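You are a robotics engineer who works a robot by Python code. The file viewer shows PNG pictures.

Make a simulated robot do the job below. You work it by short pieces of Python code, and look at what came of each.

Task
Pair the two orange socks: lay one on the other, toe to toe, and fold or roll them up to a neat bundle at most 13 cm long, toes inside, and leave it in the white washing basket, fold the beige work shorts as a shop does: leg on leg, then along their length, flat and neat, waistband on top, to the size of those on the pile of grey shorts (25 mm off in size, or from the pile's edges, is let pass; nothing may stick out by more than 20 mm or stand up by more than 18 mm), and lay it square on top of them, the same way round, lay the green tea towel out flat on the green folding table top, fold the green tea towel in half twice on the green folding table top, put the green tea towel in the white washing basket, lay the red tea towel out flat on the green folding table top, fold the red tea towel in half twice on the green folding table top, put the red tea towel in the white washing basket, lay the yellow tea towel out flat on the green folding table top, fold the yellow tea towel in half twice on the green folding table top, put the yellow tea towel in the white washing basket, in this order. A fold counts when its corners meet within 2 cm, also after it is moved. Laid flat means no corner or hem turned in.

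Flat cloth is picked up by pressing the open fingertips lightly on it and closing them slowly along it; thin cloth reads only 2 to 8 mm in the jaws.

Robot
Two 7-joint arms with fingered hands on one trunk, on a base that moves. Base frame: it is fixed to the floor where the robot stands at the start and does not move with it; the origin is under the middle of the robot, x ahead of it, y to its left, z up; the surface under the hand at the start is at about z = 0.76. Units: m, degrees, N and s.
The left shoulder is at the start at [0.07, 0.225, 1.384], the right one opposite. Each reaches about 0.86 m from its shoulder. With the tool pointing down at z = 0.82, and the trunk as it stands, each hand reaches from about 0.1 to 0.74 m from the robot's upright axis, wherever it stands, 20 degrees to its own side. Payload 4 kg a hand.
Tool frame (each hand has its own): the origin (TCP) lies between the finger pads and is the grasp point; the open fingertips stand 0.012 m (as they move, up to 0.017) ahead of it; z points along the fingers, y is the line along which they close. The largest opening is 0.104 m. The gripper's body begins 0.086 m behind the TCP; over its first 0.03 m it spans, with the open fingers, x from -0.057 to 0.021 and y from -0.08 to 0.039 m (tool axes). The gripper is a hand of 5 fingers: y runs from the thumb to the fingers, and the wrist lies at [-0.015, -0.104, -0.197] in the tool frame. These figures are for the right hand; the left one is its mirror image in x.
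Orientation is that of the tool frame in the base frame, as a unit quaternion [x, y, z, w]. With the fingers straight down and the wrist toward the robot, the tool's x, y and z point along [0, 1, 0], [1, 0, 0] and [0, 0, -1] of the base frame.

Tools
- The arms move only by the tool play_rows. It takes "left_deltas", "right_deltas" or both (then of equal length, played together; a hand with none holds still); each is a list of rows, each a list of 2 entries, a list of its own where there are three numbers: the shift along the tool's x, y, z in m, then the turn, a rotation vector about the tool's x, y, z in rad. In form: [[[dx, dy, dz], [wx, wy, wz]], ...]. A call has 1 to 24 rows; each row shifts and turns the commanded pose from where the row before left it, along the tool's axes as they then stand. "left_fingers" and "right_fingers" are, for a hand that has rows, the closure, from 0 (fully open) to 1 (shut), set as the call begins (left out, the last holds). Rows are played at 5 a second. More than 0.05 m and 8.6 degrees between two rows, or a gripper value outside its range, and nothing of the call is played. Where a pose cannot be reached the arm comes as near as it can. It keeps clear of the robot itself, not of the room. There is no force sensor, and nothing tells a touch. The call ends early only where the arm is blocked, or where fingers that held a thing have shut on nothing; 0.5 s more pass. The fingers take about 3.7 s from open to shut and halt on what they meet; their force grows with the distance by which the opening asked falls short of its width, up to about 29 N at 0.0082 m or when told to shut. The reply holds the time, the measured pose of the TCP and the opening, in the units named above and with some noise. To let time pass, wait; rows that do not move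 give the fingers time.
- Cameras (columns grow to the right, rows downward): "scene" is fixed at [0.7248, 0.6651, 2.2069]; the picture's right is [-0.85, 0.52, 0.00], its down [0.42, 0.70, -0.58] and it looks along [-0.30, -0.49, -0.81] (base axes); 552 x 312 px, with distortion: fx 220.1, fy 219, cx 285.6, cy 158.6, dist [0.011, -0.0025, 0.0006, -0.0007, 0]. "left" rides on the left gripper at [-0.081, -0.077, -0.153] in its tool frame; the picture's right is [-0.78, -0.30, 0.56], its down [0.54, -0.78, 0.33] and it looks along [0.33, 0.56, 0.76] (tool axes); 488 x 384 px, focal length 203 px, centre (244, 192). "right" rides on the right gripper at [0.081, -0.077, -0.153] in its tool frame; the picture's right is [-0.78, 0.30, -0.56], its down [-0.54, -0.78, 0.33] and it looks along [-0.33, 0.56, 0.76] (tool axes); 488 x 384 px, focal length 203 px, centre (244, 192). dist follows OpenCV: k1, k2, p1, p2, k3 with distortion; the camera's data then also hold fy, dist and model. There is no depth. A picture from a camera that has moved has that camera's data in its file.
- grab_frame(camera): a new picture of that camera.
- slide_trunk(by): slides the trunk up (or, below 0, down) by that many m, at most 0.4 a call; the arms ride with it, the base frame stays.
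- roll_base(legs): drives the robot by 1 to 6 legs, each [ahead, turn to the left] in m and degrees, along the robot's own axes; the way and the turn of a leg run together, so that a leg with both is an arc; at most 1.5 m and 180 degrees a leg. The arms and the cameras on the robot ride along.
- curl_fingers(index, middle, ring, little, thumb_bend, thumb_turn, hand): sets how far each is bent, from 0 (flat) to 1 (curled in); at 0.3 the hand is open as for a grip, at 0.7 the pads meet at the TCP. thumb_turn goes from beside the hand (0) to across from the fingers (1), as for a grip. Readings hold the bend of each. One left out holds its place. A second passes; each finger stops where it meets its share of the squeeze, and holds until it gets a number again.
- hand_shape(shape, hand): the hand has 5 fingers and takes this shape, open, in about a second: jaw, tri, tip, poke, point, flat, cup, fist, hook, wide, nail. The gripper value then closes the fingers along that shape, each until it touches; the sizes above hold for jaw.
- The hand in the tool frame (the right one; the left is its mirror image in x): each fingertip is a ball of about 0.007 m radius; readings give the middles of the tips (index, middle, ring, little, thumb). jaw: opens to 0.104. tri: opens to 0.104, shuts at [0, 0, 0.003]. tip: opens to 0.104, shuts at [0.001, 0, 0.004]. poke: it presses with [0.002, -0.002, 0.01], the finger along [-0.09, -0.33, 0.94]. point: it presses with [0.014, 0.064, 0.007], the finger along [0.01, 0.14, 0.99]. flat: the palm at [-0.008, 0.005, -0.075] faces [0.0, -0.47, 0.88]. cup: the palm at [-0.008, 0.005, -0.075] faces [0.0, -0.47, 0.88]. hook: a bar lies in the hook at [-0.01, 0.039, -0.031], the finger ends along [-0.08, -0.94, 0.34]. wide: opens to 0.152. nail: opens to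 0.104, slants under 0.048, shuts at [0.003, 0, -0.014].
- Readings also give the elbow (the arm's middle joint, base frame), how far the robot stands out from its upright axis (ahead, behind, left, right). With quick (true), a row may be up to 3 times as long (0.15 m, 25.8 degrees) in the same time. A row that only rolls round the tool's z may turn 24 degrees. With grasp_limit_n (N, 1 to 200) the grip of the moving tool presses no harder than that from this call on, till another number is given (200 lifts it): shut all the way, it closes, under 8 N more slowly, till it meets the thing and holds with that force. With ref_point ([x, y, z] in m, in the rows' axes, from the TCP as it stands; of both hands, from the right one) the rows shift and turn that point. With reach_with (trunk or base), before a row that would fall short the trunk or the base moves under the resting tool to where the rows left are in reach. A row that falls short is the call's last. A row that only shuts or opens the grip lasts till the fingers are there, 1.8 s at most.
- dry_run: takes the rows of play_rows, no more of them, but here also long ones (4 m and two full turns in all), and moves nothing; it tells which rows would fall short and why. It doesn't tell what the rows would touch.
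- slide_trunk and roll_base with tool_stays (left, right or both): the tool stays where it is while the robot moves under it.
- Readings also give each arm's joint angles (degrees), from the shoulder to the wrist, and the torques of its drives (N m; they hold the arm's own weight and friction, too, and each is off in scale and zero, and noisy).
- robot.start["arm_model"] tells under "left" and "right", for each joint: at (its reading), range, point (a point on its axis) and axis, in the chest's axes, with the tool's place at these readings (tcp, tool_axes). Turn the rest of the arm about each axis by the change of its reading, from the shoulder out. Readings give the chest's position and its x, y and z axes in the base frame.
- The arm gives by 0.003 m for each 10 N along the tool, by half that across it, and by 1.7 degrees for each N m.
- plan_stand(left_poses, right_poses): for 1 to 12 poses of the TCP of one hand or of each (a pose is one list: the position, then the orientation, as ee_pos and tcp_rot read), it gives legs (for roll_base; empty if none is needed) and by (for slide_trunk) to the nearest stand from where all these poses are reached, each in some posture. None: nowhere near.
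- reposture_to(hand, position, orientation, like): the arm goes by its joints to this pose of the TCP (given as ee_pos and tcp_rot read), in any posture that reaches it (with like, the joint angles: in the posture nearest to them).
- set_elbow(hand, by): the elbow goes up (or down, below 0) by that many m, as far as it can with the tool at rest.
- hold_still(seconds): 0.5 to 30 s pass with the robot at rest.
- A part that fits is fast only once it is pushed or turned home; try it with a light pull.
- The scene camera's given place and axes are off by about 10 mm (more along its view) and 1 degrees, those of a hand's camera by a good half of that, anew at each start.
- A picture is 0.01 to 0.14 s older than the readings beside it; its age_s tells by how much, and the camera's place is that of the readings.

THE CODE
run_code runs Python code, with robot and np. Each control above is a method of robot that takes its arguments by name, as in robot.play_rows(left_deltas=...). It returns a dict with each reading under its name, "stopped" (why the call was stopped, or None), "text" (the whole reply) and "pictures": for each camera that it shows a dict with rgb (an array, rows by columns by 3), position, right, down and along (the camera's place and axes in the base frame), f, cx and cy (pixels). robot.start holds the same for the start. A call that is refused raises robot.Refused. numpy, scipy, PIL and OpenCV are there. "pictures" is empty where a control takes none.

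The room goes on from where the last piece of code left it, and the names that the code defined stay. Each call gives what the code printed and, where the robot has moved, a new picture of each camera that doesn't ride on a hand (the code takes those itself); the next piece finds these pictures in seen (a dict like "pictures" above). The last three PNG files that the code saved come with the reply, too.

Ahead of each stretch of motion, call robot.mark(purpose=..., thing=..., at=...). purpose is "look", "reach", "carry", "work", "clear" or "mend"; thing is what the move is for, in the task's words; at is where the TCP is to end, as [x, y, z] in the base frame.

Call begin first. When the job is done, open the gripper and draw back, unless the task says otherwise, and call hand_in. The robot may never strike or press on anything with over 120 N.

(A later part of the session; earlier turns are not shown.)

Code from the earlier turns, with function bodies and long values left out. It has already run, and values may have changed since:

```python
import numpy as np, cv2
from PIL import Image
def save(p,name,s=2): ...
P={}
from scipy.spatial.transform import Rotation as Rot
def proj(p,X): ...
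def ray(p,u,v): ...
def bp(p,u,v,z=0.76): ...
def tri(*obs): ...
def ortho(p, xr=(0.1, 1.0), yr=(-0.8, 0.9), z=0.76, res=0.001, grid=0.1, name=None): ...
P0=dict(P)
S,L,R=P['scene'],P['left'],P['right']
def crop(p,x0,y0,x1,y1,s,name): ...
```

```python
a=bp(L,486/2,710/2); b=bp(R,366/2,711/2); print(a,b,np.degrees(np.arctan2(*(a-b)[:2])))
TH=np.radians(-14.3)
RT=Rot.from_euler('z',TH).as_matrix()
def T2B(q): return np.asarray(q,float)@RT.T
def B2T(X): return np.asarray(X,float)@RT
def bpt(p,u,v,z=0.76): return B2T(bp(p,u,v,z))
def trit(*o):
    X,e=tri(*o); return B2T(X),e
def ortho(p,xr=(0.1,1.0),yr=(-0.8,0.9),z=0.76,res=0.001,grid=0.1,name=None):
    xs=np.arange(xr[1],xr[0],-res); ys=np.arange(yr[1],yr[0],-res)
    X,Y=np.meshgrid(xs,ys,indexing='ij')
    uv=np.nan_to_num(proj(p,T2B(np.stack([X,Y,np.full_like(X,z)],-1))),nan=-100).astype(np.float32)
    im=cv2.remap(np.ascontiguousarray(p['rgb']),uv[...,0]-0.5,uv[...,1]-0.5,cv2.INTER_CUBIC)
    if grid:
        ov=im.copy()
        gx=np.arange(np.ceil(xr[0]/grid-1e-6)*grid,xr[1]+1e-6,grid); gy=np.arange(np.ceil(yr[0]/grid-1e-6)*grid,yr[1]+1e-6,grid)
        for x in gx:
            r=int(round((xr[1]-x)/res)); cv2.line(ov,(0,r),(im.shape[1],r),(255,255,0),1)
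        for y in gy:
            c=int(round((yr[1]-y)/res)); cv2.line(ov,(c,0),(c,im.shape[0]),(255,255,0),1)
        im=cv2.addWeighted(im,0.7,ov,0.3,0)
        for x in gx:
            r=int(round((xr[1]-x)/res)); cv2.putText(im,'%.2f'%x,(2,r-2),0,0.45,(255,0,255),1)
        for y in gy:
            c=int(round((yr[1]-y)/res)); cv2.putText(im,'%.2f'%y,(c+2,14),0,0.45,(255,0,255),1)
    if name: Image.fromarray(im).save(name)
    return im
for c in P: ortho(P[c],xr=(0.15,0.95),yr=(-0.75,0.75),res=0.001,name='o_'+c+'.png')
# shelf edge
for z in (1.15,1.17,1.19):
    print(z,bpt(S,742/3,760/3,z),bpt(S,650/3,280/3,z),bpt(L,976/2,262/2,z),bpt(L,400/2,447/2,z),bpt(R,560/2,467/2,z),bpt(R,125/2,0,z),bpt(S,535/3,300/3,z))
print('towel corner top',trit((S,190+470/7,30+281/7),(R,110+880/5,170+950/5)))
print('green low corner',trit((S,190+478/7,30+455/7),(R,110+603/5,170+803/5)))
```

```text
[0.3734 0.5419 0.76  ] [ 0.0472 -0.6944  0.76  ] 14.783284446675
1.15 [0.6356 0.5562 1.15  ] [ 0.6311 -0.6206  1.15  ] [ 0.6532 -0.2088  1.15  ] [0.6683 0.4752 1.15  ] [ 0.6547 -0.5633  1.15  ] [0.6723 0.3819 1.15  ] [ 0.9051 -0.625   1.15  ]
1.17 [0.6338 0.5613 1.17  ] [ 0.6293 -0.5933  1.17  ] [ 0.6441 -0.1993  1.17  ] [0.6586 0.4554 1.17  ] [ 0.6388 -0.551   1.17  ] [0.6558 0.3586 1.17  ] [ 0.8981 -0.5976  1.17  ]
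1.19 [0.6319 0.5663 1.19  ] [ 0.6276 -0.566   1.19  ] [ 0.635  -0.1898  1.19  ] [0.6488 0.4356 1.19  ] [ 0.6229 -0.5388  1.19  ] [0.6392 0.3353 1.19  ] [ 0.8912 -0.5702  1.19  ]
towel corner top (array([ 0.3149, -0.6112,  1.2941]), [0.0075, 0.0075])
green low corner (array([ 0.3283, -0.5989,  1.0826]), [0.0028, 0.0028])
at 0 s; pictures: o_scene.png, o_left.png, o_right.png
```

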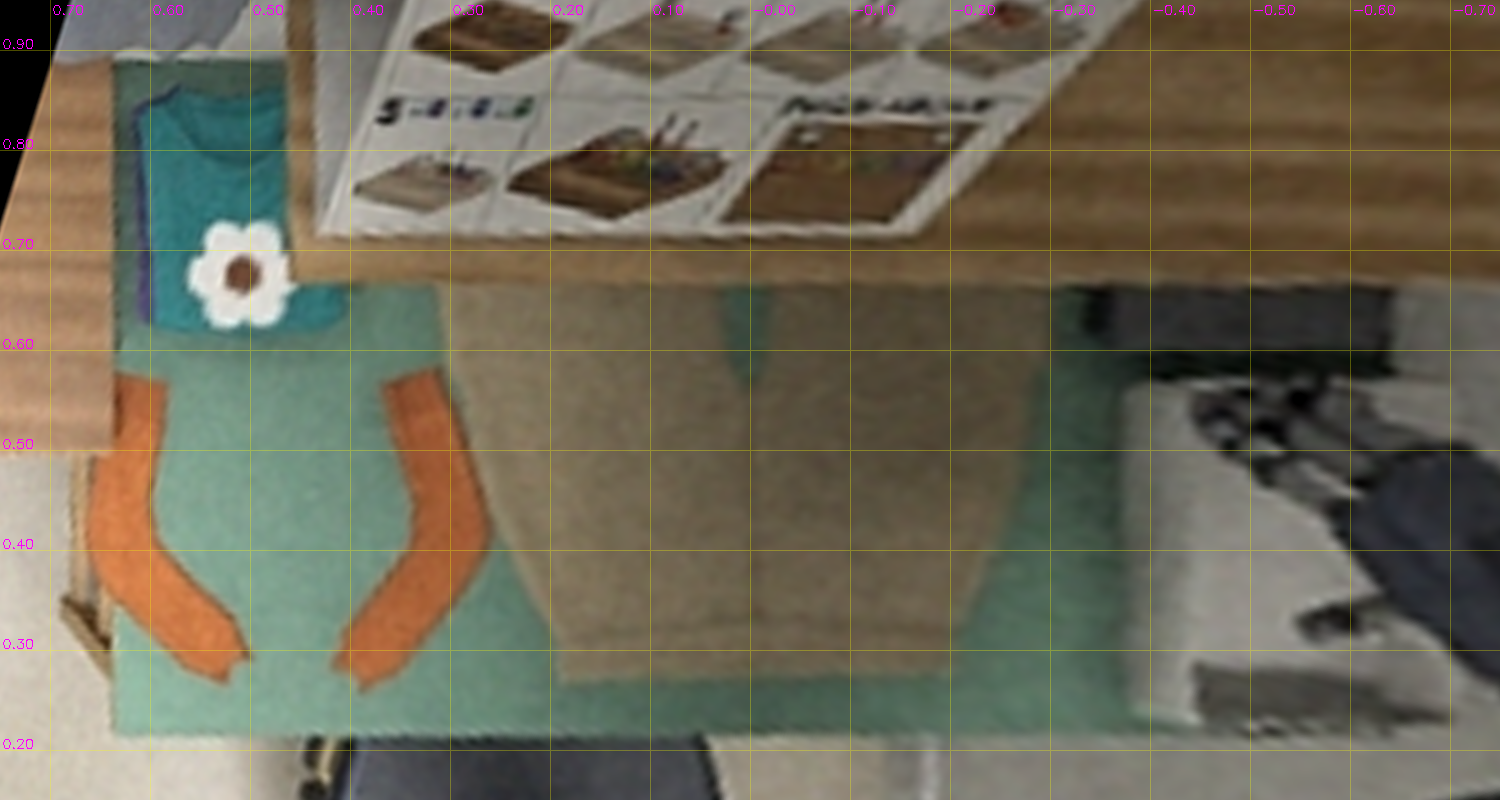

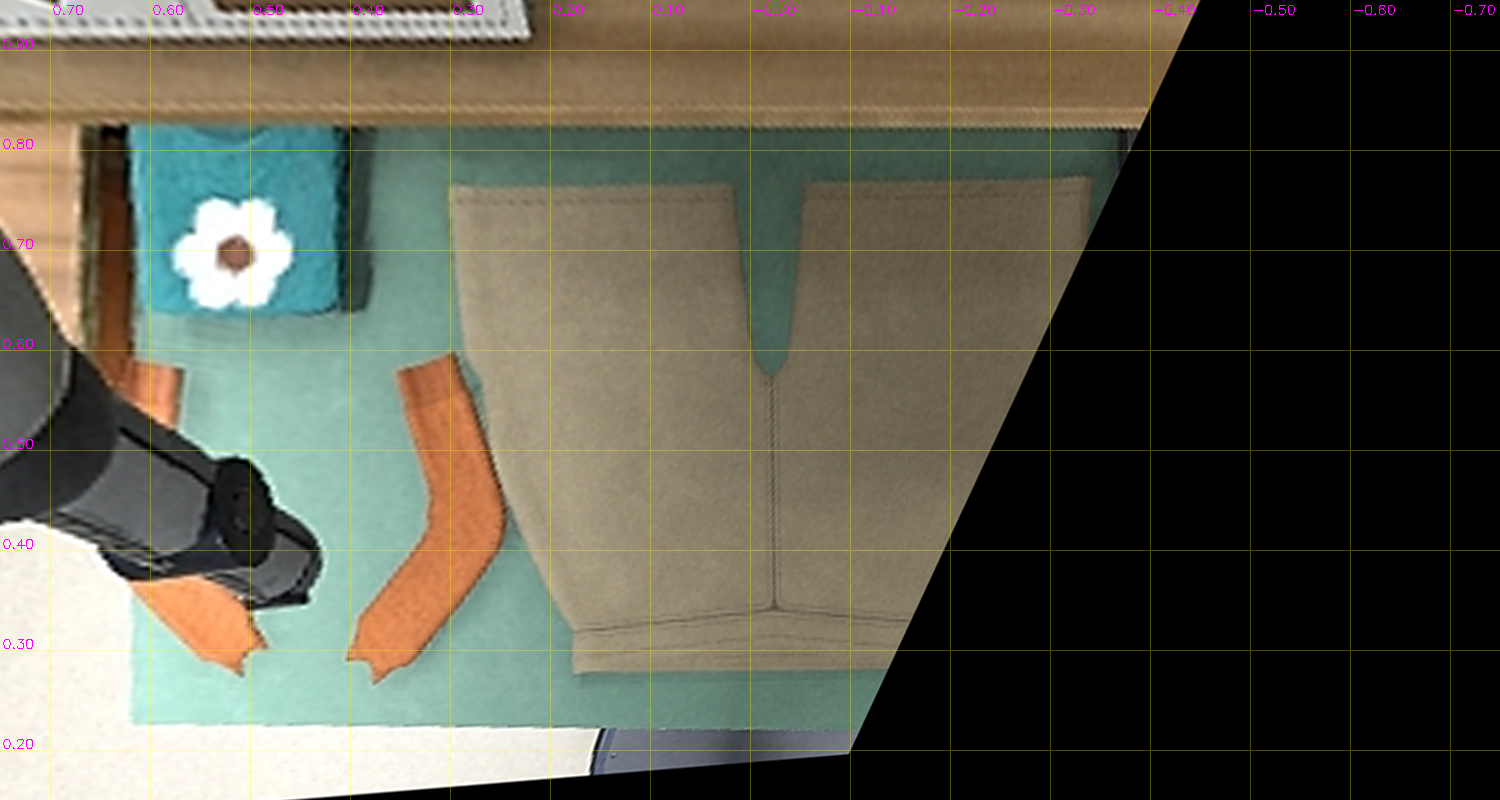

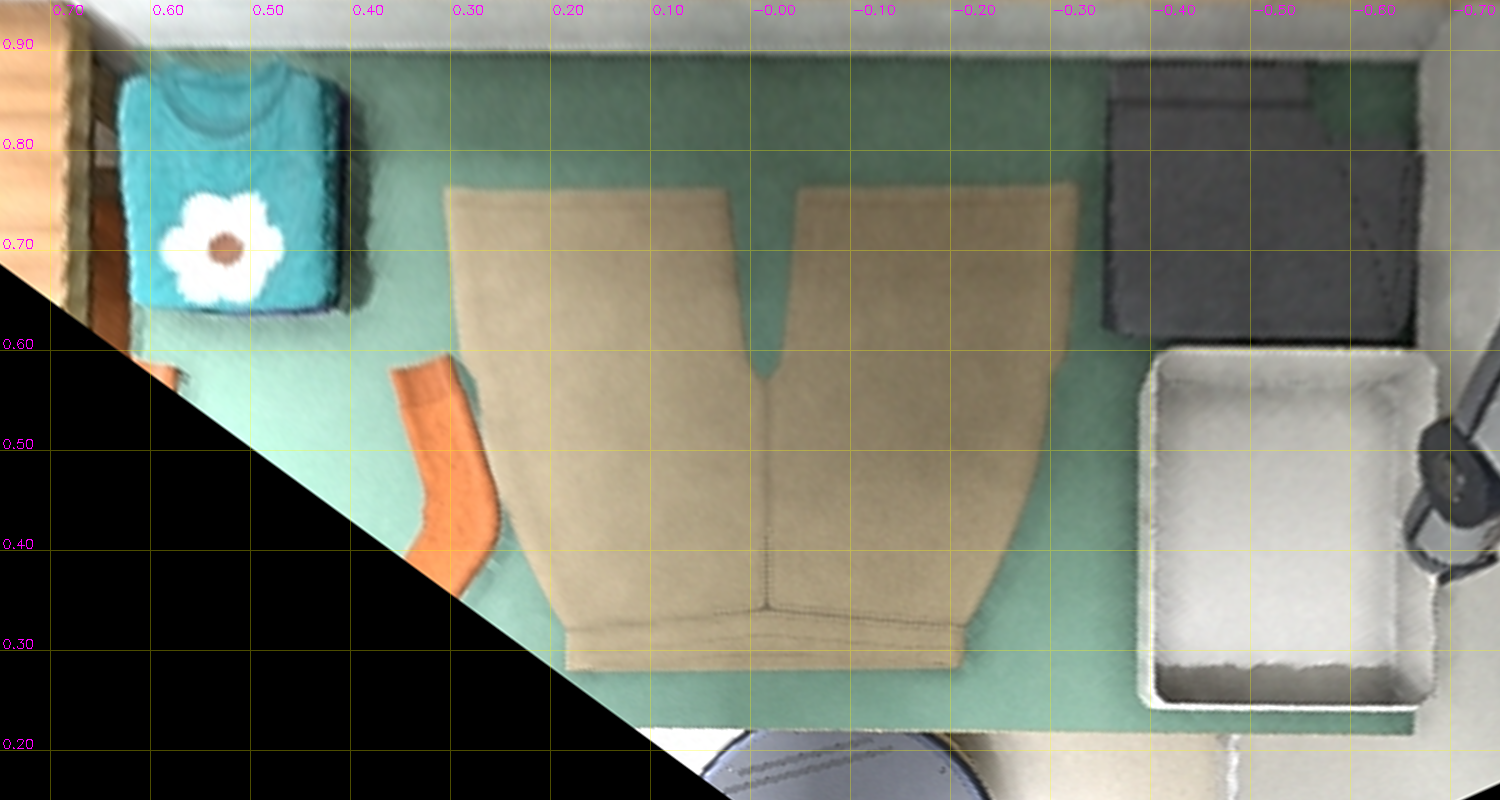

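```python
from scipy.spatial.transform import Slerp
from scipy.interpolate import PchipInterpolator, CubicSpline
R0=np.array([[0,1,0],[1,0,0],[0,0,-1.]]).T
def ori(yaw=0,pitch=0,roll=0):
    "tool orientation in the TABLE frame; pitch>0 fingers point ahead, roll>0 to the left"
    return Rot.from_euler('z',yaw,degrees=True).as_matrix()@Rot.from_euler('y',-pitch,degrees=True).as_matrix()@Rot.from_euler('x',roll,degrees=True).as_matrix()@R0
def ypr(Rm):
    e=Rot.from_matrix(Rm@R0.T).as_euler('ZYX',degrees=True); return np.array([e[0],-e[1],e[2]])
last=dict(robot.start)
def meas(h,r=None):
    r=r or last
    return B2T(r[h+'_ee_pos']), RT.T@Rot.from_quat(r[h+'_tcp_rot']).as_matrix()
cmd={h:meas(h) for h in ('left','right')}
def upd(r):
    for k,v in r.items():
        if k!='pictures': last[k]=v
    return r
def status(hs=('left','right')):
    for h in hs:
        p,Rm=meas(h)
        print(h,'T',p,'ypr',ypr(Rm).round(1),'err mm',((p-cmd[h][0])*1000).round(1),'gap',last[h+'_finger_gap'],'elbow',B2T(last[h+'_elbow']).round(3),'q',last[h+'_joint angles'])
    print(' t',last['t'],'base',last['robot x, y, heading'],'chest',B2T(last['chest position']),'stopped',last['stopped'])
def sync(hs=('left','right')):
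    for h in hs: cmd[h]=meas(h)
def rows_from(start,poses):
    p,Rm=start; rows=[]
    for q,Q in poses:
        rows.append([list(map(float,Rm.T@(q-p))),list(map(float,Rot.from_matrix(Rm.T@Q).as_rotvec()))]); p,Rm=q,Q
    return rows
def dense(start,wps,smooth=True,N=400,knots=None):
    ps=[np.array(start[0])]+[np.array(w[0],float) for w in wps]
    Rs=[start[1]]
    for w in wps: Rs.append(Rs[-1] if w[1] is None else w[1])
    if knots is None:
        d=[max(np.linalg.norm(ps[i+1]-ps[i]),Rot.from_matrix(Rs[i].T@Rs[i+1]).magnitude()*0.33,1e-5) for i in range(len(wps))]
        s=np.r_[0,np.cumsum(d)]; s/=s[-1]
    else: s=np.array(knots,float)
    f=PchipInterpolator(s,np.array(ps)) if (smooth and len(ps)>2) else (lambda t:np.stack([np.interp(t,s,np.array(ps)[:,k]) for k in range(3)],-1))
    sl=Slerp(s,Rot.from_matrix(np.array(Rs)))
    return f,sl
def ease(n,a=0.25):
    t=np.linspace(0,1,n+1)[1:]
    if a<=0: return t
    v=1/(1-a)
    return np.clip(np.where(t<a,v*t*t/(2*a),np.where(t>1-a,1-v*(1-t)**2/(2*a),v*(t-a/2))),0,1)
def plan(L=None,R=None,step=0.04,rstep=7.5,n=None,a=0.2,smooth=True,knots=None):
    fs={h:dense(cmd[h],w,smooth,knots=knots) for h,w in (('left',L),('right',R)) if w}
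    m=n or 1
    while True:
        t=ease(m,a if m>3 else 0); out={}; ok=True
        for h,(f,sl) in fs.items():
            out[h]=list(zip(f(t),sl(t).as_matrix())); rw=np.array(rows_from(cmd[h],out[h]))
            if np.linalg.norm(rw[:,0],axis=1).max()>(0.0495 if n else step) or np.degrees(np.linalg.norm(rw[:,1],axis=1).max())>(8.5 if n else rstep): ok=False
        if ok: return out
        m+=1
def dry(out):
    kw={}
    for h,ps in out.items():
        if len(ps)>24: ps=[ps[int(round(i))] for i in np.linspace(0,len(ps)-1,24)]
        kw[h+'_deltas']=rows_from(cmd[h],ps)
    r=robot.dry_run(**kw); print(r['text'][:900]); return r
def play(out,lf=None,rf=None,quiet=False,**kw):
    n=len(next(iter(out.values()))); k=int(np.ceil(n/24)); bounds=np.linspace(0,n,k+1).round().astype(int)
    for i0,i1 in zip(bounds[:-1],bounds[1:]):
        a=dict(kw)
        for h,ps in out.items(): a[h+'_deltas']=rows_from(cmd[h],ps[i0:i1])
        if i0==0:
            if lf is not None: a['left_fingers']=lf
            if rf is not None: a['right_fingers']=rf
        r=upd(robot.play_rows(**a))
        for h,ps in out.items(): cmd[h]=ps[i1-1]
        bad=r['stopped'] or any(np.linalg.norm(meas(h)[0]-cmd[h][0])>0.015 for h in out)
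        if bad:
            print('!!',r['text'][:500]); status(); raise RuntimeError('move fell short')
    if not quiet: status(out.keys())
    return r
def go(L=None,R=None,lf=None,rf=None,quiet=False,kw={},**k): return play(plan(L,R,**k),lf,rf,quiet,**kw)
def mark(purpose,thing,at): robot.mark(purpose=purpose,thing=thing,at=[float(x) for x in T2B(at)])
# arm model
AM=robot.start['arm_model']
def fk(h,q):
    m=AM[h]; Rm=np.eye(3); t=np.zeros(3); pts=[]
    for i in range(7):
        pt=np.array(m['point'][i]); ax=np.array(m['axis'][i]); ax=ax/np.linalg.norm(ax)
        pts.append(Rm@pt+t)
        Ri=cv2.Rodrigues(ax*np.radians(q[i]-m['at'][i]))[0]
        t=t+Rm@(pt-Ri@pt); Rm=Rm@Ri
    return Rm@np.array(m['tcp'])+t, Rm@np.array(m['tool_axes']).T, np.array(pts)
for h in ('left','right'): print(fk(h,last[h+'_joint angles']))
status()
o=plan(L=[([0.32,0.45,1.15],ori(35)),([0.305,0.515,0.80],ori(44))]); print(len(o['left'])); r=dry(o); print(r.keys())
```

```text
(array([ 0.507 , -0.0147,  0.0801]), array([[ 0.0002,  1.    ,  0.    ],
       [ 1.    , -0.0002, -0.0014],
       [-0.0014,  0.    , -1.    ]]), array([[0.0698, 0.1552, 0.0001],
       [0.0698, 0.2252, 0.    ],
       [0.1518, 0.2495, 0.0499],
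       [0.3451, 0.2871, 0.1721],
       [0.3748, 0.1992, 0.2125],
       [0.4026, 0.0005, 0.2773],
       [0.4357, 0.0005, 0.2334]]))
(array([ 0.2433, -0.3681,  0.1456]), array([[-0.0008,  1.    ,  0.0018],
       [ 1.    ,  0.0008,  0.0027],
       [ 0.0027,  0.0018, -1.    ]]), array([[ 0.0698, -0.1548,  0.0001],
       [ 0.0698, -0.2248,  0.0001],
       [ 0.0342, -0.3117,  0.0317],
       [-0.0394, -0.5118,  0.1226],
       [ 0.0157, -0.4811,  0.2017],
       [ 0.1385, -0.3837,  0.3426],
       [ 0.1716, -0.3836,  0.2988]]))
left T [0.4957 0.1104 1.4634] ypr [14.3 -0.1 -0.1] err mm [0. 0. 0.] gap 0.1036 elbow [0.264 0.364 1.556] q [121.3, 14.2, -78.8, 88.1, 84.1, -99.5, 72.9]
right T [ 0.3272 -0.2967  1.5294] ypr [14.5  0.1  0.2] err mm [0. 0. 0.] gap 0.1036 elbow [ 0.089 -0.506  1.506] q [48.5, 118.7, 14.4, 113.7, -52.7, 100.4, -151.9]
 t 0.0 base [0.002, -0.0018, 0.4] chest [ 0.0003 -0.0001  1.3839] stopped None
31
every row is in reach
left fingertips at the last pose, as now bent (base frame): [[0.476, 0.447, 0.797], [0.469, 0.462, 0.796], [0.461, 0.477, 0.8], [0.451, 0.489, 0.819], [0.371, 0.394, 0.798]]
dict_keys(['stopped', 'text', 'every row is in reach', 'left fingertips at the last pose, as now bent (base frame)', 'pictures'])
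at 0 s; pictures: scene
```

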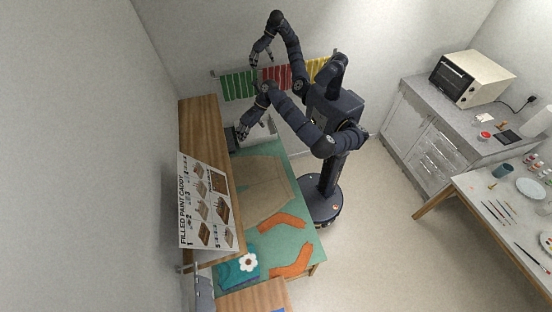

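```python
def fkj(h,q):
    m=AM[h]; Rm=np.eye(3); t=np.zeros(3); pts=[]; axs=[]
    for i in range(7):
        pt=np.array(m['point'][i]); ax=np.array(m['axis'][i]); ax=ax/np.linalg.norm(ax)
        pts.append(Rm@pt+t); axs.append(Rm@ax)
        Ri=cv2.Rodrigues(ax*np.radians(q[i]-m['at'][i]))[0]
        t=t+Rm@(pt-Ri@pt); Rm=Rm@Ri
    p=Rm@np.array(m['tcp'])+t; pts=np.array(pts); axs=np.array(axs)
    J=np.vstack([np.cross(axs,p-pts).T,axs.T])
    return p,Rm@np.array(m['tool_axes']).T,pts,J
def chest_now():
    return B2T(last['chest position']), RT.T@np.array(last['chest axes']).T
def chest_at(u,v,hd,z): return np.array([u,v,z]),Rot.from_euler('z',hd,degrees=True).as_matrix()
def ik(h,p,Q,q0,ch=None,it=60,null=0.05):
    c,C=ch or chest_now(); pt=C.T@(np.array(p)-c); Qt=C.T@Q
    rg=np.array(AM[h]['range']); q=np.array(q0,float); mid=rg.mean(1); w=(rg[:,1]-rg[:,0])/2
    for k in range(it):
        pp,QQ,pts,J=fkj(h,q)
        e=np.r_[pt-pp,0.3*cv2.Rodrigues(Qt@QQ.T)[0].ravel()]; J=J.copy(); J[3:]*=0.3
        Jp=J.T@np.linalg.inv(J@J.T+1e-4*np.eye(6))
        dq=Jp@e
        if k<it-8: dq+=(np.eye(7)-Jp@J)@(-null*((q-mid)/w)**5)
        s=np.abs(dq).max()
        if s>0.25: dq*=0.25/s
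        q=np.clip(q+np.degrees(dq),rg[:,0]+2,rg[:,1]-2)
        if np.linalg.norm(e)<2e-4 and k>=3 and null==0: break
    pp,QQ,pts,J=fkj(h,q)
    err=np.linalg.norm(pt-pp)+0.3*np.linalg.norm(cv2.Rodrigues(Qt@QQ.T)[0])
    return q,err,pts@C.T+c
def sim(h,poses,ch=None,q0=None,every=4,it=14):
    q=q0 if q0 is not None else last[h+'_joint angles']
    for i,(p,Q) in enumerate(poses):
        q,err,pts=ik(h,p,Q,q,ch,it=it,null=0.15)
        if i%every==0 or i==len(poses)-1 or err>0.005: print(i,np.round(p,2),ypr(Q).round(0),'err %.3f'%err,q.round(0),'elb',pts[3].round(2),'wr',pts[5].round(2))
    return q
o=plan(L=[([0.36,0.42,1.05],ori(-70)),([0.305,0.515,0.77],ori(-136)),([0.42,0.52,1.0],ori(-100)),([0.55,0.4,1.11],ori(-30,25)),([0.585,0.33,1.08],ori(-15,25)),([0.29,0.38,0.78],ori(-34))])
for z in (1.384,1.25):
    print(z); sim('left',o['left'],chest_at(0,0,14.3,z))
```

```text
1.384
0 [0.5  0.11 1.46] [14. -0. -0.] err 0.000 [124.  15. -83.  88.  87. -96.  73.] elb [0.25 0.36 1.57] wr [0.39 0.1  1.66]
4 [0.49 0.13 1.45] [11. -0. -0.] err 0.000 [127.  19. -89.  93.  91. -89.  72.] elb [0.24 0.38 1.58] wr [0.38 0.12 1.64]
8 [0.48 0.16 1.41] [ 4. -0. -0.] err 0.000 [123.  28. -89. 103.  89. -84.  67.] elb [0.22 0.43 1.55] wr [0.37 0.17 1.61]
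12 [0.45 0.21 1.36] [-7. -0. -0.] err 0.000 [115.  42. -87. 114.  85. -77.  55.] elb [0.19 0.49 1.49] wr [0.35 0.24 1.55]
16 [0.43 0.27 1.28] [-22.  -0.  -0.] err 0.000 [101.  58. -84. 121.  85. -67.  30.] elb [0.13 0.54 1.42] wr [0.34 0.32 1.48]
20 [0.4  0.34 1.19] [-40.  -0.  -0.] err 0.000 [ 84.  71. -81. 118.  95. -57. -10.] elb [0.06 0.56 1.37] wr [0.33 0.42 1.39]
24 [0.37 0.39 1.11] [-58.  -0.  -0.] err 0.000 [ 67.  74. -77. 106. 109. -56. -51.] elb [0.03 0.56 1.35] wr [0.33 0.49 1.3 ]
28 [0.35 0.43 1.02] [-77.  -0.   0.] err 0.000 [ 52.  69. -71.  90. 115. -65. -85.] elb [0.05 0.55 1.3 ] wr [0.34 0.54 1.21]
32 [0.33 0.47 0.9 ] [-97.  -0.   0.] err 0.000 [  42.   56.  -66.   65.  110.  -78. -116.] elb [0.08 0.52 1.24] wr [0.36 0.57 1.1 ]
36 [0.31 0.5  0.81] [-117.   -0.    0.] err 0.000 [  43.   36.  -65.   27.   98.  -87. -152.] elb [0.16 0.46 1.19] wr [0.37 0.59 1.  ]
38 [0.31 0.51 0.78] [-127.   -0.    0.] err 0.015 [  47.   24.  -66.    4.   91.  -88. -170.] elb [0.21 0.41 1.18] wr [0.38 0.58 0.98]
39 [0.31 0.51 0.77] [-133.   -0.    0.] err 0.038 [  46.   23.  -67.    4.   89.  -87. -170.] elb [0.21 0.4  1.18] wr [0.38 0.57 0.98]
40 [0.31 0.52 0.77] [-135.   -0.    0.] err 0.047 [  46.   23.  -67.    4.   87.  -87. -170.] elb [0.21 0.4  1.18] wr [0.38 0.57 0.98]
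41 [0.31 0.52 0.78] [-131.   -0.    0.] err 0.029 [  47.   24.  -65.    4.   88.  -88. -170.] elb [0.21 0.41 1.18] wr [0.38 0.58 0.99]
42 [0.32 0.52 0.8 ] [-127.   -0.    0.] err 0.031 [  50.   23.  -63.    4.   87.  -90. -170.] elb [0.22 0.4  1.19] wr [0.4  0.58 1.01]
44 [0.35 0.52 0.87] [-119.   -0.    0.] err 0.000 [  49.   36.  -60.   28.   91.  -95. -149.] elb [0.17 0.46 1.21] wr [0.41 0.6  1.06]
48 [0.41 0.52 0.99] [-102.   -0.    0.] err 0.000 [  59.   43.  -60.   41.  101.  -99. -124.] elb [0.17 0.5  1.26] wr [0.45 0.62 1.19]
52 [0.45 0.51 1.04] [-84.   5.   3.] err 0.000 [  60.   45.  -55.   43.  109.  -93. -108.] elb [0.17 0.5  1.27] wr [0.45 0.63 1.23]
56 [0.49 0.48 1.08] [-66.  13.   4.] err 0.000 [ 53.  50. -45.  58. 112. -80. -87.] elb [0.13 0.52 1.26] wr [0.43 0.62 1.25]
60 [0.52 0.44 1.1 ] [-46.  20.   3.] err 0.000 [ 42.  51. -35.  75. 106. -61. -64.] elb [0.1  0.52 1.24] wr [0.41 0.57 1.25]
64 [0.56 0.38 1.11] [-26.  25.   0.] err 0.000 [ 37.  49. -37.  89.  83. -39. -29.] elb [0.1  0.51 1.21] wr [0.41 0.48 1.24]
68 [0.58 0.33 1.06] [-17.  22.   0.] err 0.000 [ 36.  40. -43.  91.  51. -36.   1.] elb [0.12 0.47 1.18] wr [0.42 0.39 1.2 ]
72 [0.55 0.33 0.99] [-23.  15.   1.] err 0.000 [ 35.  42. -48.  87.  59. -35. -10.] elb [0.11 0.48 1.18] wr [0.41 0.4  1.15]
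76 [0.48 0.34 0.92] [-27.   9.   1.] err 0.000 [ 28.  46. -51.  88.  64. -32. -18.] elb [0.08 0.49 1.18] wr [0.37 0.41 1.1 ]
80 [0.4  0.36 0.86] [-31.   5.   1.] err 0.000 [ 20.  51. -53.  88.  70. -26. -28.] elb [0.03 0.5  1.18] wr [0.3  0.43 1.04]
84 [0.33 0.37 0.81] [-33.   2.   0.] err 0.000 [ 13.  54. -55.  86.  78. -21. -39.] elb [0.   0.5  1.18] wr [0.25 0.44 1.  ]
88 [0.3  0.38 0.78] [-34.   0.   0.] err 0.000 [  8.  55. -54.  84.  85. -19. -49.] elb [-0.01  0.5   1.18] wr [0.22 0.45 0.98]
90 [0.29 0.38 0.78] [-34.  -0.   0.] err 0.000 [  7.  55. -53.  84.  86. -19. -51.] elb [-0.02  0.5   1.18] wr [0.21 0.45 0.98]
1.25
0 [0.5  0.11 1.46] [14. -0. -0.] err 0.000 [ 135.    5.  -79.   60.   92. -104.   55.] elb [0.23 0.3  1.49] wr [0.39 0.1  1.66]
4 [0.49 0.13 1.45] [11. -0. -0.] err 0.000 [137.  11. -86.  67.  98. -98.  55.] elb [0.22 0.33 1.49] wr [0.38 0.12 1.64]
8 [0.48 0.16 1.41] [ 4. -0. -0.] err 0.000 [134.  21. -85.  81.  99. -93.  53.] elb [0.2  0.39 1.47] wr [0.37 0.17 1.61]
12 [0.45 0.21 1.36] [-7. -0. -0.] err 0.000 [127.  35. -82.  96.  99. -87.  44.] elb [0.18 0.46 1.42] wr [0.35 0.24 1.55]
16 [0.43 0.27 1.28] [-22.  -0.  -0.] err 0.000 [115.  52. -78. 108. 100. -80.  25.] elb [0.14 0.52 1.35] wr [0.34 0.32 1.48]
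20 [0.4  0.34 1.19] [-40.  -0.  -0.] err 0.000 [ 99.  67. -75. 112. 107. -74.  -7.] elb [0.08 0.56 1.28] wr [0.33 0.42 1.39]
24 [0.37 0.39 1.11] [-58.  -0.  -0.] err 0.000 [ 83.  75. -73. 107. 116. -73. -41.] elb [0.04 0.56 1.24] wr [0.33 0.49 1.3 ]
28 [0.35 0.43 1.02] [-77.  -0.   0.] err 0.000 [ 69.  74. -71.  98. 120. -77. -73.] elb [0.03 0.56 1.22] wr [0.34 0.54 1.21]
32 [0.33 0.47 0.9 ] [-97.  -0.   0.] err 0.000 [  56.   68.  -71.   83.  116.  -84. -104.] elb [0.06 0.55 1.18] wr [0.36 0.57 1.1 ]
36 [0.31 0.5  0.81] [-117.   -0.    0.] err 0.000 [  50.   57.  -72.   65.  107.  -90. -131.] elb [0.09 0.53 1.13] wr [0.37 0.59 1.  ]
40 [0.31 0.52 0.77] [-135.   -0.    0.] err 0.000 [  51.   51.  -76.   56.   99.  -94. -148.] elb [0.12 0.52 1.11] wr [0.39 0.58 0.97]
44 [0.35 0.52 0.87] [-119.   -0.    0.] err 0.000 [  59.   55.  -73.   60.  107.  -99. -131.] elb [0.12 0.53 1.15] wr [0.41 0.6  1.06]
48 [0.41 0.52 0.99] [-102.   -0.    0.] err 0.000 [  75.   53.  -74.   55.  114. -104. -112.] elb [0.15 0.53 1.2 ] wr [0.45 0.62 1.19]
52 [0.45 0.51 1.04] [-84.   5.   3.] err 0.000 [ 77.  53. -69.  53. 120. -97. -96.] elb [0.15 0.53 1.21] wr [0.45 0.63 1.23]
56 [0.49 0.48 1.08] [-66.  13.   4.] err 0.000 [ 71.  56. -57.  64. 120. -84. -76.] elb [0.13 0.54 1.2 ] wr [0.43 0.62 1.25]
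60 [0.52 0.44 1.1 ] [-46.  20.   3.] err 0.000 [ 63.  59. -48.  80. 113. -64. -52.] elb [0.11 0.54 1.18] wr [0.41 0.57 1.25]
64 [0.56 0.38 1.11] [-26.  25.   0.] err 0.000 [ 60.  57. -50.  95.  89. -44. -15.] elb [0.11 0.54 1.17] wr [0.41 0.48 1.24]
68 [0.58 0.33 1.06] [-17.  22.   0.] err 0.000 [ 59.  50. -57. 100.  59. -44.  15.] elb [0.14 0.52 1.15] wr [0.42 0.39 1.2 ]
72 [0.55 0.33 0.99] [-23.  15.   1.] err 0.000 [ 55.  52. -60. 100.  64. -43.   6.] elb [0.13 0.52 1.14] wr [0.41 0.4  1.15]
76 [0.48 0.34 0.92] [-27.   9.   1.] err 0.000 [ 47.  59. -62. 104.  67. -39.  -1.] elb [0.08 0.54 1.13] wr [0.37 0.41 1.1 ]
80 [0.4  0.36 0.86] [-31.   5.   1.] err 0.000 [ 37.  66. -64. 108.  67. -33.  -7.] elb [0.03 0.55 1.14] wr [0.3  0.43 1.04]
84 [0.33 0.37 0.81] [-33.   2.   0.] err 0.000 [ 28.  72. -66. 110.  68. -25. -12.] elb [-0.    0.55  1.15] wr [0.25 0.44 1.  ]
88 [0.3  0.38 0.78] [-34.   0.   0.] err 0.000 [ 23.  75. -67. 110.  69. -21. -16.] elb [-0.02  0.55  1.16] wr [0.22 0.45 0.98]
90 [0.29 0.38 0.78] [-34.  -0.   0.] err 0.000 [ 21.  75. -66. 110.  69. -20. -17.] elb [-0.02  0.55  1.16] wr [0.21 0.45 0.98]
at 0 s; pictures: none, as the robot has not moved
```

```python
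LOG=[]
def snap(cs=('left','right'),n=1):
    for c in cs:
        r=robot.grab_frame(camera=c); p=dict(r['pictures'][c])
        if n>1:
            acc=[p['rgb'].astype(float)]+[robot.grab_frame(camera=c)['pictures'][c]['rgb'].astype(float) for _ in range(n-1)]
            p['rgb']=np.clip(np.mean(acc,0),0,255).round().astype(np.uint8)
        p['cam']=c; p['raw']={k:np.array(p[k]) for k in ('position','right','down','along')}
        if c!='scene': p['tips']=np.array(last[c+'_fingertips']); p['tool']=meas(c)
        p['id']=len(LOG); LOG.append(p); fix(p); P[c]=p
    return [P[c] for c in cs]
def fix(p): pass
for c in ('scene','left','right'):
    p=P0[c]; p['cam']=c; p['raw']={k:np.array(p[k]) for k in ('position','right','down','along')}; p['id']=len(LOG); LOG.append(p)
mark('reach','orange sock',[0.31,0.52,0.88])
o=plan(L=[([0.40,0.36,1.22],ori(-45)),([0.31,0.52,1.03],ori(-136))],R=[([0.34,-0.15,1.35],ori(35)),([0.36,0.08,1.15],ori(75))],step=0.045,rstep=8.3,a=0.15)
print(len(o['left'])); dry(o)
sim('right',o['right'])
```

```text
27
right hand would fall short: row 10, 11, 12, 13, 14, 15, 16, 17, 18, 19, 20, 21, 22, 23, 24 (row 10: joint 4 at its end (1 is at the shoulder); short by 0.017 m and 1.0 degrees; another posture of the arm reaches the last pose; with reach_with the robot looks for a place from which the rows are in reach)
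left fingertips at the last pose, as now bent (base frame): [[0.375, 0.404, 1.027], [0.383, 0.389, 1.026], [0.391, 0.373, 1.03], [0.401, 0.362, 1.049], [0.48, 0.457, 1.028]]
right fingertips at the last pose, as now bent (base frame): [[0.392, 0.042, 1.147], [0.408, 0.034, 1.146], [0.422, 0.026, 1.15], [0.434, 0.017, 1.169], [0.34, -0.063, 1.148]]
0 [ 0.33 -0.29  1.53] [15.  0.  0.] err 0.000 [  48.  118.   15.  114.  -53.  101. -151.] elb [ 0.09 -0.51  1.5 ] wr [ 0.23 -0.34  1.72]
4 [ 0.33 -0.26  1.47] [21.  0.  0.] err 0.000 [  51.  111.   12.  126.  -54.   96. -146.] elb [ 0.12 -0.52  1.48] wr [ 0.24 -0.31  1.67]
8 [ 0.34 -0.2   1.4 ] [29.  0.  0.] err 0.000 [  45.  105.   11.  140.  -59.   85. -141.] elb [ 0.15 -0.52  1.46] wr [ 0.25 -0.26  1.6 ]
9 [ 0.34 -0.18  1.38] [31.  0.  0.] err 0.013 [  41.  105.   13.  142.  -61.   80. -140.] elb [ 0.16 -0.52  1.46] wr [ 0.26 -0.25  1.58]
10 [ 0.34 -0.16  1.37] [33.  0.  0.] err 0.044 [  35.  105.   15.  142.  -63.   76. -139.] elb [ 0.17 -0.52  1.47] wr [ 0.27 -0.24  1.58]
11 [ 0.34 -0.15  1.35] [35. -0.  0.] err 0.072 [  28.  107.   18.  142.  -66.   71. -138.] elb [ 0.17 -0.51  1.48] wr [ 0.28 -0.24  1.57]
12 [ 0.34 -0.13  1.33] [38. -0.  0.] err 0.096 [  21.  108.   20.  142.  -69.   65. -138.] elb [ 0.18 -0.51  1.49] wr [ 0.3  -0.23  1.56]
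13 [ 0.34 -0.12  1.32] [41. -0.  0.] err 0.116 [  14.  110.   23.  142.  -72.   60. -138.] elb [ 0.19 -0.5   1.51] wr [ 0.31 -0.22  1.55]
14 [ 0.34 -0.1   1.3 ] [44. -0.  0.] err 0.131 [   5.  113.   26.  142.  -77.   54. -136.] elb [ 0.2  -0.49  1.52] wr [ 0.32 -0.2   1.53]
15 [ 0.35 -0.08  1.28] [47. -0.  0.] err 0.141 [  -3.  117.   29.  142.  -82.   48. -134.] elb [ 0.22 -0.48  1.54] wr [ 0.33 -0.19  1.52]
16 [ 0.35 -0.07  1.27] [51. -0.  0.] err 0.143 [ -11.  121.   32.  142.  -88.   42. -130.] elb [ 0.24 -0.46  1.56] wr [ 0.34 -0.17  1.5 ]
17 [ 0.35 -0.05  1.25] [54. -0.  0.] err 0.136 [ -19.  126.   34.  142.  -95.   38. -126.] elb [ 0.27 -0.43  1.57] wr [ 0.35 -0.15  1.48]
18 [ 0.35 -0.03  1.24] [57. -0.  0.] err 0.120 [ -27.  131.   38.  142. -104.   35. -120.] elb [ 0.29 -0.41  1.58] wr [ 0.35 -0.13  1.46]
19 [ 0.35 -0.01  1.22] [60. -0.  0.] err 0.095 [ -35.  134.   42.  142. -111.   35. -116.] elb [ 0.32 -0.38  1.57] wr [ 0.35 -0.11  1.43]
20 [0.35 0.01 1.21] [63. -0.  0.] err 0.063 [ -42.  138.   45.  142. -117.   35. -113.] elb [ 0.35 -0.36  1.56] wr [ 0.34 -0.09  1.41]
21 [0.36 0.02 1.19] [66. -0.  0.] err 0.026 [ -48.  141.   48.  142. -121.   35. -112.] elb [ 0.37 -0.34  1.55] wr [ 0.34 -0.08  1.39]
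23 [0.36 0.06 1.17] [72. -0.  0.] err 0.009 [ -59.  145.   53.  138. -125.   35. -115.] elb [ 0.41 -0.31  1.52] wr [ 0.34 -0.05  1.36]
24 [0.36 0.07 1.16] [73. -0.  0.] err 0.019 [ -63.  145.   56.  136. -124.   36. -118.] elb [ 0.41 -0.31  1.5 ] wr [ 0.35 -0.04  1.36]
25 [0.36 0.08 1.15] [75. -0.  0.] err 0.036 [ -64.  145.   57.  135. -124.   36. -119.] elb [ 0.42 -0.31  1.5 ] wr [ 0.35 -0.04  1.36]
26 [0.36 0.08 1.15] [75. -0.  0.] err 0.043 [ -64.  145.   57.  134. -125.   36. -120.] elb [ 0.42 -0.31  1.5 ] wr [ 0.36 -0.04  1.36]
at 0 s; pictures: scene
```

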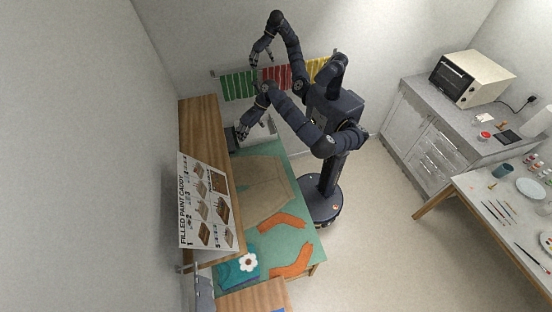

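```python
o=plan(L=[([0.40,0.36,1.22],ori(-45)),([0.31,0.52,1.03],ori(-136))],R=[([0.47,-0.15,1.35],ori(30)),([0.42,0.08,1.15],ori(70))],step=0.049,rstep=8.5,a=0.12)
print(len(o['left'])); dry(o)
q=sim('right',o['right'])
ch=chest_at(0,0,14.3,1.234)
for p,Q in [([0.42,0.08,1.0],ori(70)),([0.45,0.3,0.77],ori(70)),([0.56,0.32,0.77],ori(14)),([0.45,0.3,0.77],ori(14)),([0.4,-0.1,0.9],ori(0)),([0.5,-0.5,0.8],ori(-30))]:
    q,e,pts=ik('right',p,Q,q,ch,null=0.15); print(p,e.round(4),q.round(0),pts[3].round(2))
```

```text
24
every row is in reach
left fingertips at the last pose, as now bent (base frame): [[0.375, 0.404, 1.027], [0.383, 0.388, 1.026], [0.39, 0.373, 1.03], [0.4, 0.362, 1.049], [0.48, 0.456, 1.028]]
right fingertips at the last pose, as now bent (base frame): [[0.455, 0.025, 1.147], [0.47, 0.016, 1.146], [0.484, 0.006, 1.15], [0.495, -0.004, 1.169], [0.394, -0.075, 1.148]]
0 [ 0.33 -0.29  1.53] [15.  0.  0.] err 0.000 [  48.  118.   15.  114.  -53.  100. -152.] elb [ 0.09 -0.51  1.5 ] wr [ 0.23 -0.34  1.72]
4 [ 0.4  -0.25  1.46] [20.  0.  0.] err 0.000 [  33.  112.   16.  121.  -62.   87. -150.] elb [ 0.15 -0.51  1.5 ] wr [ 0.31 -0.3   1.66]
8 [ 0.46 -0.19  1.39] [26.  0.  0.] err 0.000 [   8.  112.   25.  126.  -72.   70. -147.] elb [ 0.2  -0.49  1.52] wr [ 0.37 -0.25  1.59]
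12 [ 0.47 -0.12  1.32] [36. -0.  0.] err 0.000 [ -14.  117.   33.  131.  -81.   53. -143.] elb [ 0.25 -0.47  1.54] wr [ 0.39 -0.19  1.52]
16 [ 0.46 -0.04  1.25] [50. -0.  0.] err 0.000 [ -34.  129.   38.  132.  -92.   36. -139.] elb [ 0.31 -0.41  1.56] wr [ 0.41 -0.13  1.45]
20 [0.44 0.04 1.18] [64. -0.  0.] err 0.000 [ -52.  145.   45.  128. -112.   27. -126.] elb [ 0.39 -0.32  1.54] wr [ 0.41 -0.06  1.37]
21 [0.43 0.06 1.16] [68. -0.  0.] err 0.010 [ -59.  145.   50.  127. -115.   29. -126.] elb [ 0.41 -0.31  1.52] wr [ 0.41 -0.04  1.36]
22 [0.42 0.08 1.15] [69. -0.  0.] err 0.019 [ -63.  145.   53.  126. -116.   31. -127.] elb [ 0.41 -0.31  1.5 ] wr [ 0.4  -0.03  1.35]
23 [0.42 0.08 1.15] [70. -0.  0.] err 0.027 [ -64.  145.   54.  126. -117.   32. -127.] elb [ 0.42 -0.31  1.5 ] wr [ 0.4  -0.03  1.35]
[0.42, 0.08, 1.0] 0.0269 [ -64.  145.   54.  125. -117.   32. -127.] [ 0.42 -0.31  1.35]
[0.45, 0.3, 0.77] 0.6688 [ -64.  145.   50.  107. -162.   35.  -76.] [ 0.42 -0.31  1.35]
[0.56, 0.32, 0.77] 0.8015 [ -64.  145.   50.  100. -142.   65.  -40.] [ 0.42 -0.31  1.35]
[0.45, 0.3, 0.77] 0.8083 [ -64.  145.   51.  116. -144.   81.  -26.] [ 0.42 -0.31  1.35]
[0.4, -0.1, 0.9] 0.1081 [ -64.  145.   28.  142. -154.   76.  -35.] [ 0.42 -0.31  1.34]
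[0.5, -0.5, 0.8] 0.0 [  -0.   94.  -51.   98. -160.   32.  -71.] [ 0.22 -0.52  1.24]
at 0 s; pictures: scene
```

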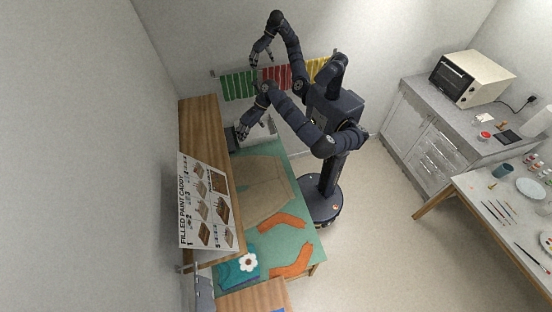

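```python
def iks(h,p,Q,ch=None,n=30,seed=0):
    rs=np.random.RandomState(seed); rg=np.array(AM[h]['range']); out=[]
    for k in range(n):
        q,e,pts=ik(h,p,Q,rs.uniform(rg[:,0],rg[:,1])*0.8,ch,it=70,null=0.2)
        if e<0.002 and all(np.abs(q-o[0]).max()>25 for o in out): out.append((q,pts))
    return out
for q,pts in iks('right',[0.42,0.05,1.15],ori(60)): print(q.round(0),pts[3].round(2))
print('left mirrored'); 
for q,pts in iks('left',[0.42,-0.05,1.15],ori(-60),chest_at(0,0,-14.3,1.384)): print(q.round(0),pts[3].round(2))
```

```text
[  90.   46.  -98.  131. -123.   58. -130.] [ 0.42 -0.35  1.38]
[ 61.  43. -67. 131.  54. -75.  36.] [ 0.4  -0.35  1.27]
left mirrored
[  90.   45.  -98.  131. -123.   58. -130.] [0.42 0.35 1.38]
[ 61.  43. -67. 131.  54. -75.  36.] [0.4  0.35 1.27]
at 0 s; pictures: none, as the robot has not moved
```

```python
c,C=chest_now()
for tgt,Q in (([0.42,0.05,1.15],ori(60)),([0.33,0.02,1.15],ori(70)),([0.30,-0.1,1.1],ori(50))):
    q1,e,pts=ik('right',tgt,Q,[61,43,-67,131,54,-75,36],null=0.1); print(tgt,q1.round(0),e)
    q0=np.array(last['right_joint angles'])
    for t in np.linspace(0,1,9):
        p,Rm,pts=fk('right',q0+(q1-q0)*t); print('  ',(C@p+c).round(2),'elb',(C@pts[3]+c).round(2),'wr',(C@pts[5]+c).round(2))
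```

```text
[0.42, 0.05, 1.15] [ 66.  44. -72. 131.  55. -72.  39.] 3.2987125042640323e-16
   [ 0.33 -0.3   1.53] elb [ 0.09 -0.51  1.51] wr [ 0.23 -0.34  1.73]
   [ 0.36 -0.2   1.53] elb [ 0.13 -0.52  1.47] wr [ 0.29 -0.36  1.68]
   [ 0.38 -0.14  1.59] elb [ 0.17 -0.52  1.43] wr [ 0.35 -0.35  1.62]
   [ 0.43 -0.12  1.63] elb [ 0.22 -0.52  1.4 ] wr [ 0.4  -0.33  1.57]
   [ 0.52 -0.11  1.62] elb [ 0.26 -0.5   1.37] wr [ 0.43 -0.28  1.51]
   [ 0.59 -0.08  1.54] elb [ 0.3  -0.47  1.34] wr [ 0.45 -0.23  1.46]
   [ 0.61 -0.01  1.4 ] elb [ 0.34 -0.44  1.32] wr [ 0.44 -0.16  1.42]
   [0.54 0.04 1.26] elb [ 0.37 -0.4   1.3 ] wr [ 0.42 -0.1   1.38]
   [0.42 0.05 1.15] elb [ 0.4  -0.35  1.29] wr [ 0.38 -0.05  1.35]
[0.33, 0.02, 1.15] [ 63.  49. -73. 142.  55. -73.  39.] 0.058059937748503765
   [ 0.33 -0.3   1.53] elb [ 0.09 -0.51  1.51] wr [ 0.23 -0.34  1.73]
   [ 0.35 -0.19  1.53] elb [ 0.13 -0.52  1.47] wr [ 0.29 -0.35  1.67]
   [ 0.37 -0.12  1.57] elb [ 0.17 -0.52  1.44] wr [ 0.35 -0.34  1.62]
   [ 0.41 -0.1   1.61] elb [ 0.21 -0.52  1.4 ] wr [ 0.39 -0.31  1.56]
   [ 0.49 -0.09  1.6 ] elb [ 0.25 -0.51  1.37] wr [ 0.41 -0.27  1.5 ]
   [ 0.56 -0.06  1.51] elb [ 0.29 -0.48  1.35] wr [ 0.42 -0.22  1.45]
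   [ 0.56 -0.01  1.38] elb [ 0.32 -0.46  1.32] wr [ 0.4  -0.17  1.4 ]
   [0.48 0.03 1.24] elb [ 0.36 -0.42  1.3 ] wr [ 0.37 -0.12  1.37]
   [0.36 0.02 1.14] elb [ 0.38 -0.38  1.28] wr [ 0.33 -0.08  1.34]
[0.3, -0.1, 1.1] [ 34.  93. -70. 142.  26. -53.  53.] 0.30698615628802806
   [ 0.33 -0.3   1.53] elb [ 0.09 -0.51  1.51] wr [ 0.23 -0.34  1.73]
   [ 0.36 -0.21  1.51] elb [ 0.11 -0.51  1.5 ] wr [ 0.29 -0.34  1.68]
   [ 0.4  -0.15  1.51] elb [ 0.13 -0.52  1.48] wr [ 0.35 -0.34  1.62]
   [ 0.45 -0.12  1.51] elb [ 0.15 -0.52  1.47] wr [ 0.38 -0.33  1.55]
   [ 0.52 -0.13  1.48] elb [ 0.16 -0.52  1.46] wr [ 0.4  -0.32  1.48]
   [ 0.57 -0.16  1.4 ] elb [ 0.18 -0.52  1.44] wr [ 0.4  -0.31  1.42]
   [ 0.57 -0.19  1.28] elb [ 0.19 -0.52  1.42] wr [ 0.39 -0.29  1.35]
   [ 0.52 -0.22  1.15] elb [ 0.2  -0.52  1.4 ] wr [ 0.36 -0.28  1.3 ]
   [ 0.41 -0.24  1.05] elb [ 0.21 -0.52  1.39] wr [ 0.33 -0.26  1.25]
at 0 s; pictures: none, as the robot has not moved
```

```python
def quatB(Q): return [float(x) for x in Rot.from_matrix(RT@Q).as_quat()]
def trunk(by,**k):
    z0=last['chest position'][2]
    r=upd(robot.slide_trunk(by=by,**k)); ts=k.get('tool_stays')
    for h in cmd:
        if ts not in (h,'both'): cmd[h]=meas(h)
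    status(); return r
mark('reach','orange sock',[0.31,0.52,0.88])
go(L=[([0.40,0.36,1.22],ori(-45)),([0.31,0.52,1.03],ori(-136))],step=0.049,rstep=8.5,a=0.12)
snap(('left','right','scene'))
mark('reach','orange socks',[0.40,0.07,1.0])
r=upd(robot.reposture_to(hand='right',position=[float(x) for x in T2B([0.40,0.07,1.15])],orientation=quatB(ori(65)),like=[64,44,-70,133,55,-73,38])); print(r['text'][:200])
sync(['right']); status()
snap(('right',))
trunk(-0.15)
snap(('left','right','scene'),n=3)
save(P['left'],'left.png'); save(P['right'],'right.png')
```

```text
left T [0.3096 0.5203 1.0296] ypr [-136.     0.1   -0.1] err mm [-0.4  0.3 -0.4] gap 0.1036 elbow [0.101 0.547 1.319] q [67.8, 61.4, -85.0, 72.4, 108.0, -101.7, -140.0]
 t 5.1 base [0.002, -0.0018, 0.4] chest [0.0001 0.     1.3839] stopped None
t: 9.7
left_ee_pos: [0.4287, 0.4274, 1.0299]
left_tcp_rot: [0.865, -0.502, -0.002, -0.001]
left_finger_gap: 0.1036
left_shape: jaw
left_bend: [0.3, 0.3, 0.3, 0.3, 0.3, 0.97]
left_fingertips: [[-0.0058
left T [0.3098 0.52   1.0299] ypr [-136.     0.    -0.3] err mm [-0.2  0.  -0.1] gap 0.1036 elbow [0.101 0.547 1.319] q [67.8, 61.4, -85.0, 72.5, 108.0, -101.6, -139.9]
right T [0.4004 0.0702 1.15  ] ypr [64.9 -0.2 -0.1] err mm [0. 0. 0.] gap 0.1038 elbow [ 0.409 -0.33   1.279] q [65.5, 39.8, -71.8, 131.1, 55.3, -73.6, 36.8]
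 t 9.7 base [0.002, -0.0018, 0.4] chest [0.0001 0.     1.384 ] stopped None
left T [0.3098 0.52   0.8807] ypr [-136.     0.1   -0.1] err mm [0. 0. 0.] gap 0.1036 elbow [0.101 0.547 1.171] q [68.4, 61.5, -85.6, 72.6, 108.3, -101.5, -139.8]
right T [0.4002 0.0702 1.0006] ypr [64.9 -0.2 -0.1] err mm [0. 0. 0.] gap 0.1038 elbow [ 0.409 -0.331  1.131] q [65.8, 39.8, -72.0, 131.2, 55.4, -73.5, 36.9]
 t 12.2 base [0.002, -0.0018, 0.4] chest [-0.0001  0.0001  1.2339] stopped None
at 12 s; pictures: scene, left.png, right.png
```

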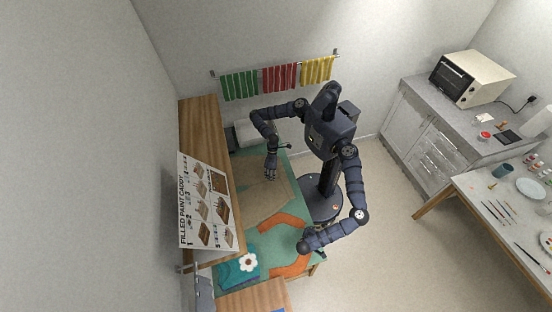

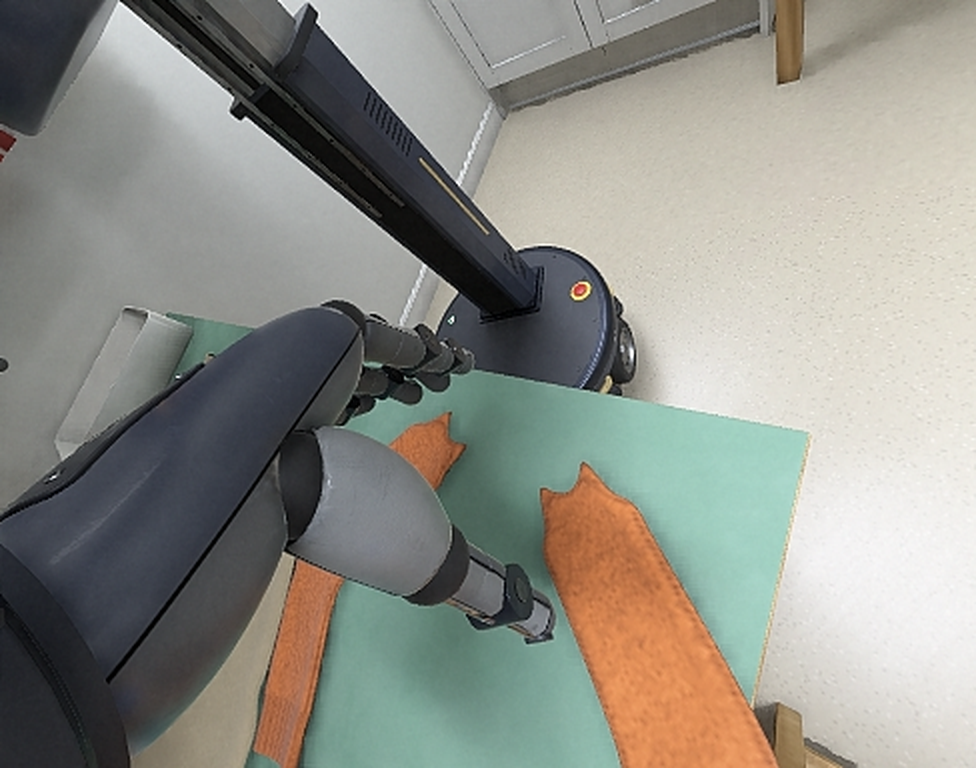

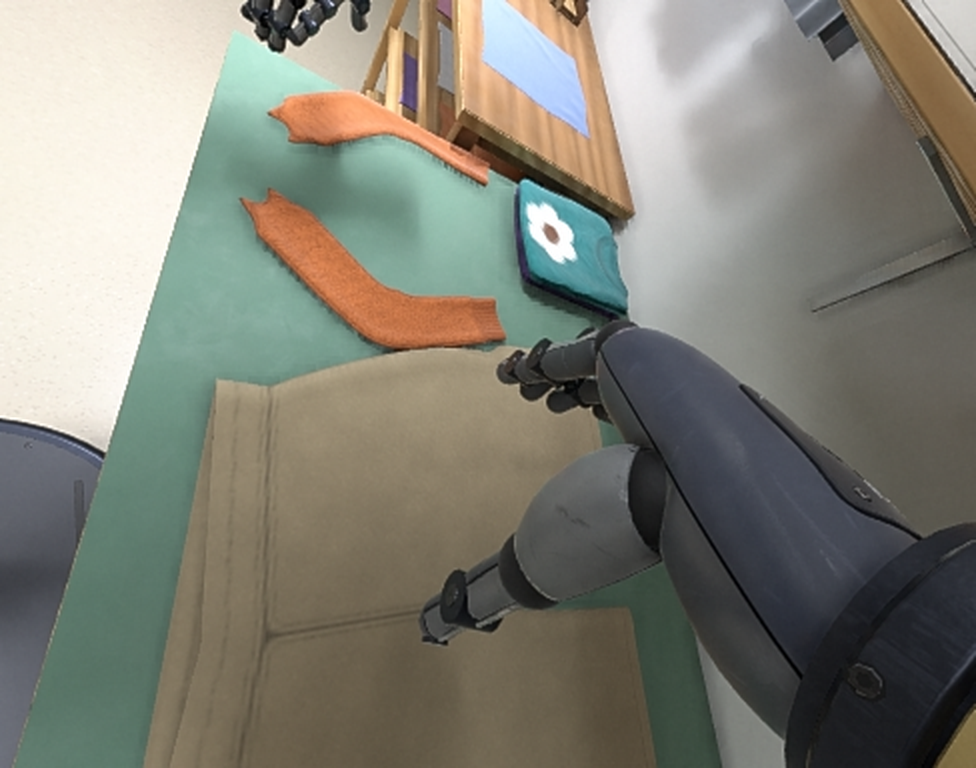

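```python
print([(p['id'],p['cam']) for p in LOG])
def multi(ids,xr,yr,z=0.763,res=0.001,name='m.png',cols=2,grid=0.05):
    ims=[]
    for i in ids:
        p=LOG[i] if isinstance(i,int) else i
        im=ortho(p,xr,yr,z,res,grid); cv2.putText(im,'#%d %s'%(p['id'],p['cam']),(50,35),0,0.6,(255,0,0),2); ims.append(im)
    while len(ims)%cols: ims.append(np.zeros_like(ims[0]))
    Image.fromarray(np.vstack([np.hstack(ims[i:i+cols]) for i in range(0,len(ims),cols)])).save(name)
multi([7,3,8,6],(0.2,0.65),(0.15,0.7),res=0.0008,name='m.png')
save(LOG[3],'a.png'); save(LOG[6],'b.png')
```

```text
[(0, 'scene'), (1, 'left'), (2, 'right'), (3, 'left'), (4, 'right'), (5, 'scene'), (6, 'right'), (7, 'left'), (8, 'right'), (9, 'scene')]
at 12 s; pictures: m.png, a.png, b.png
```

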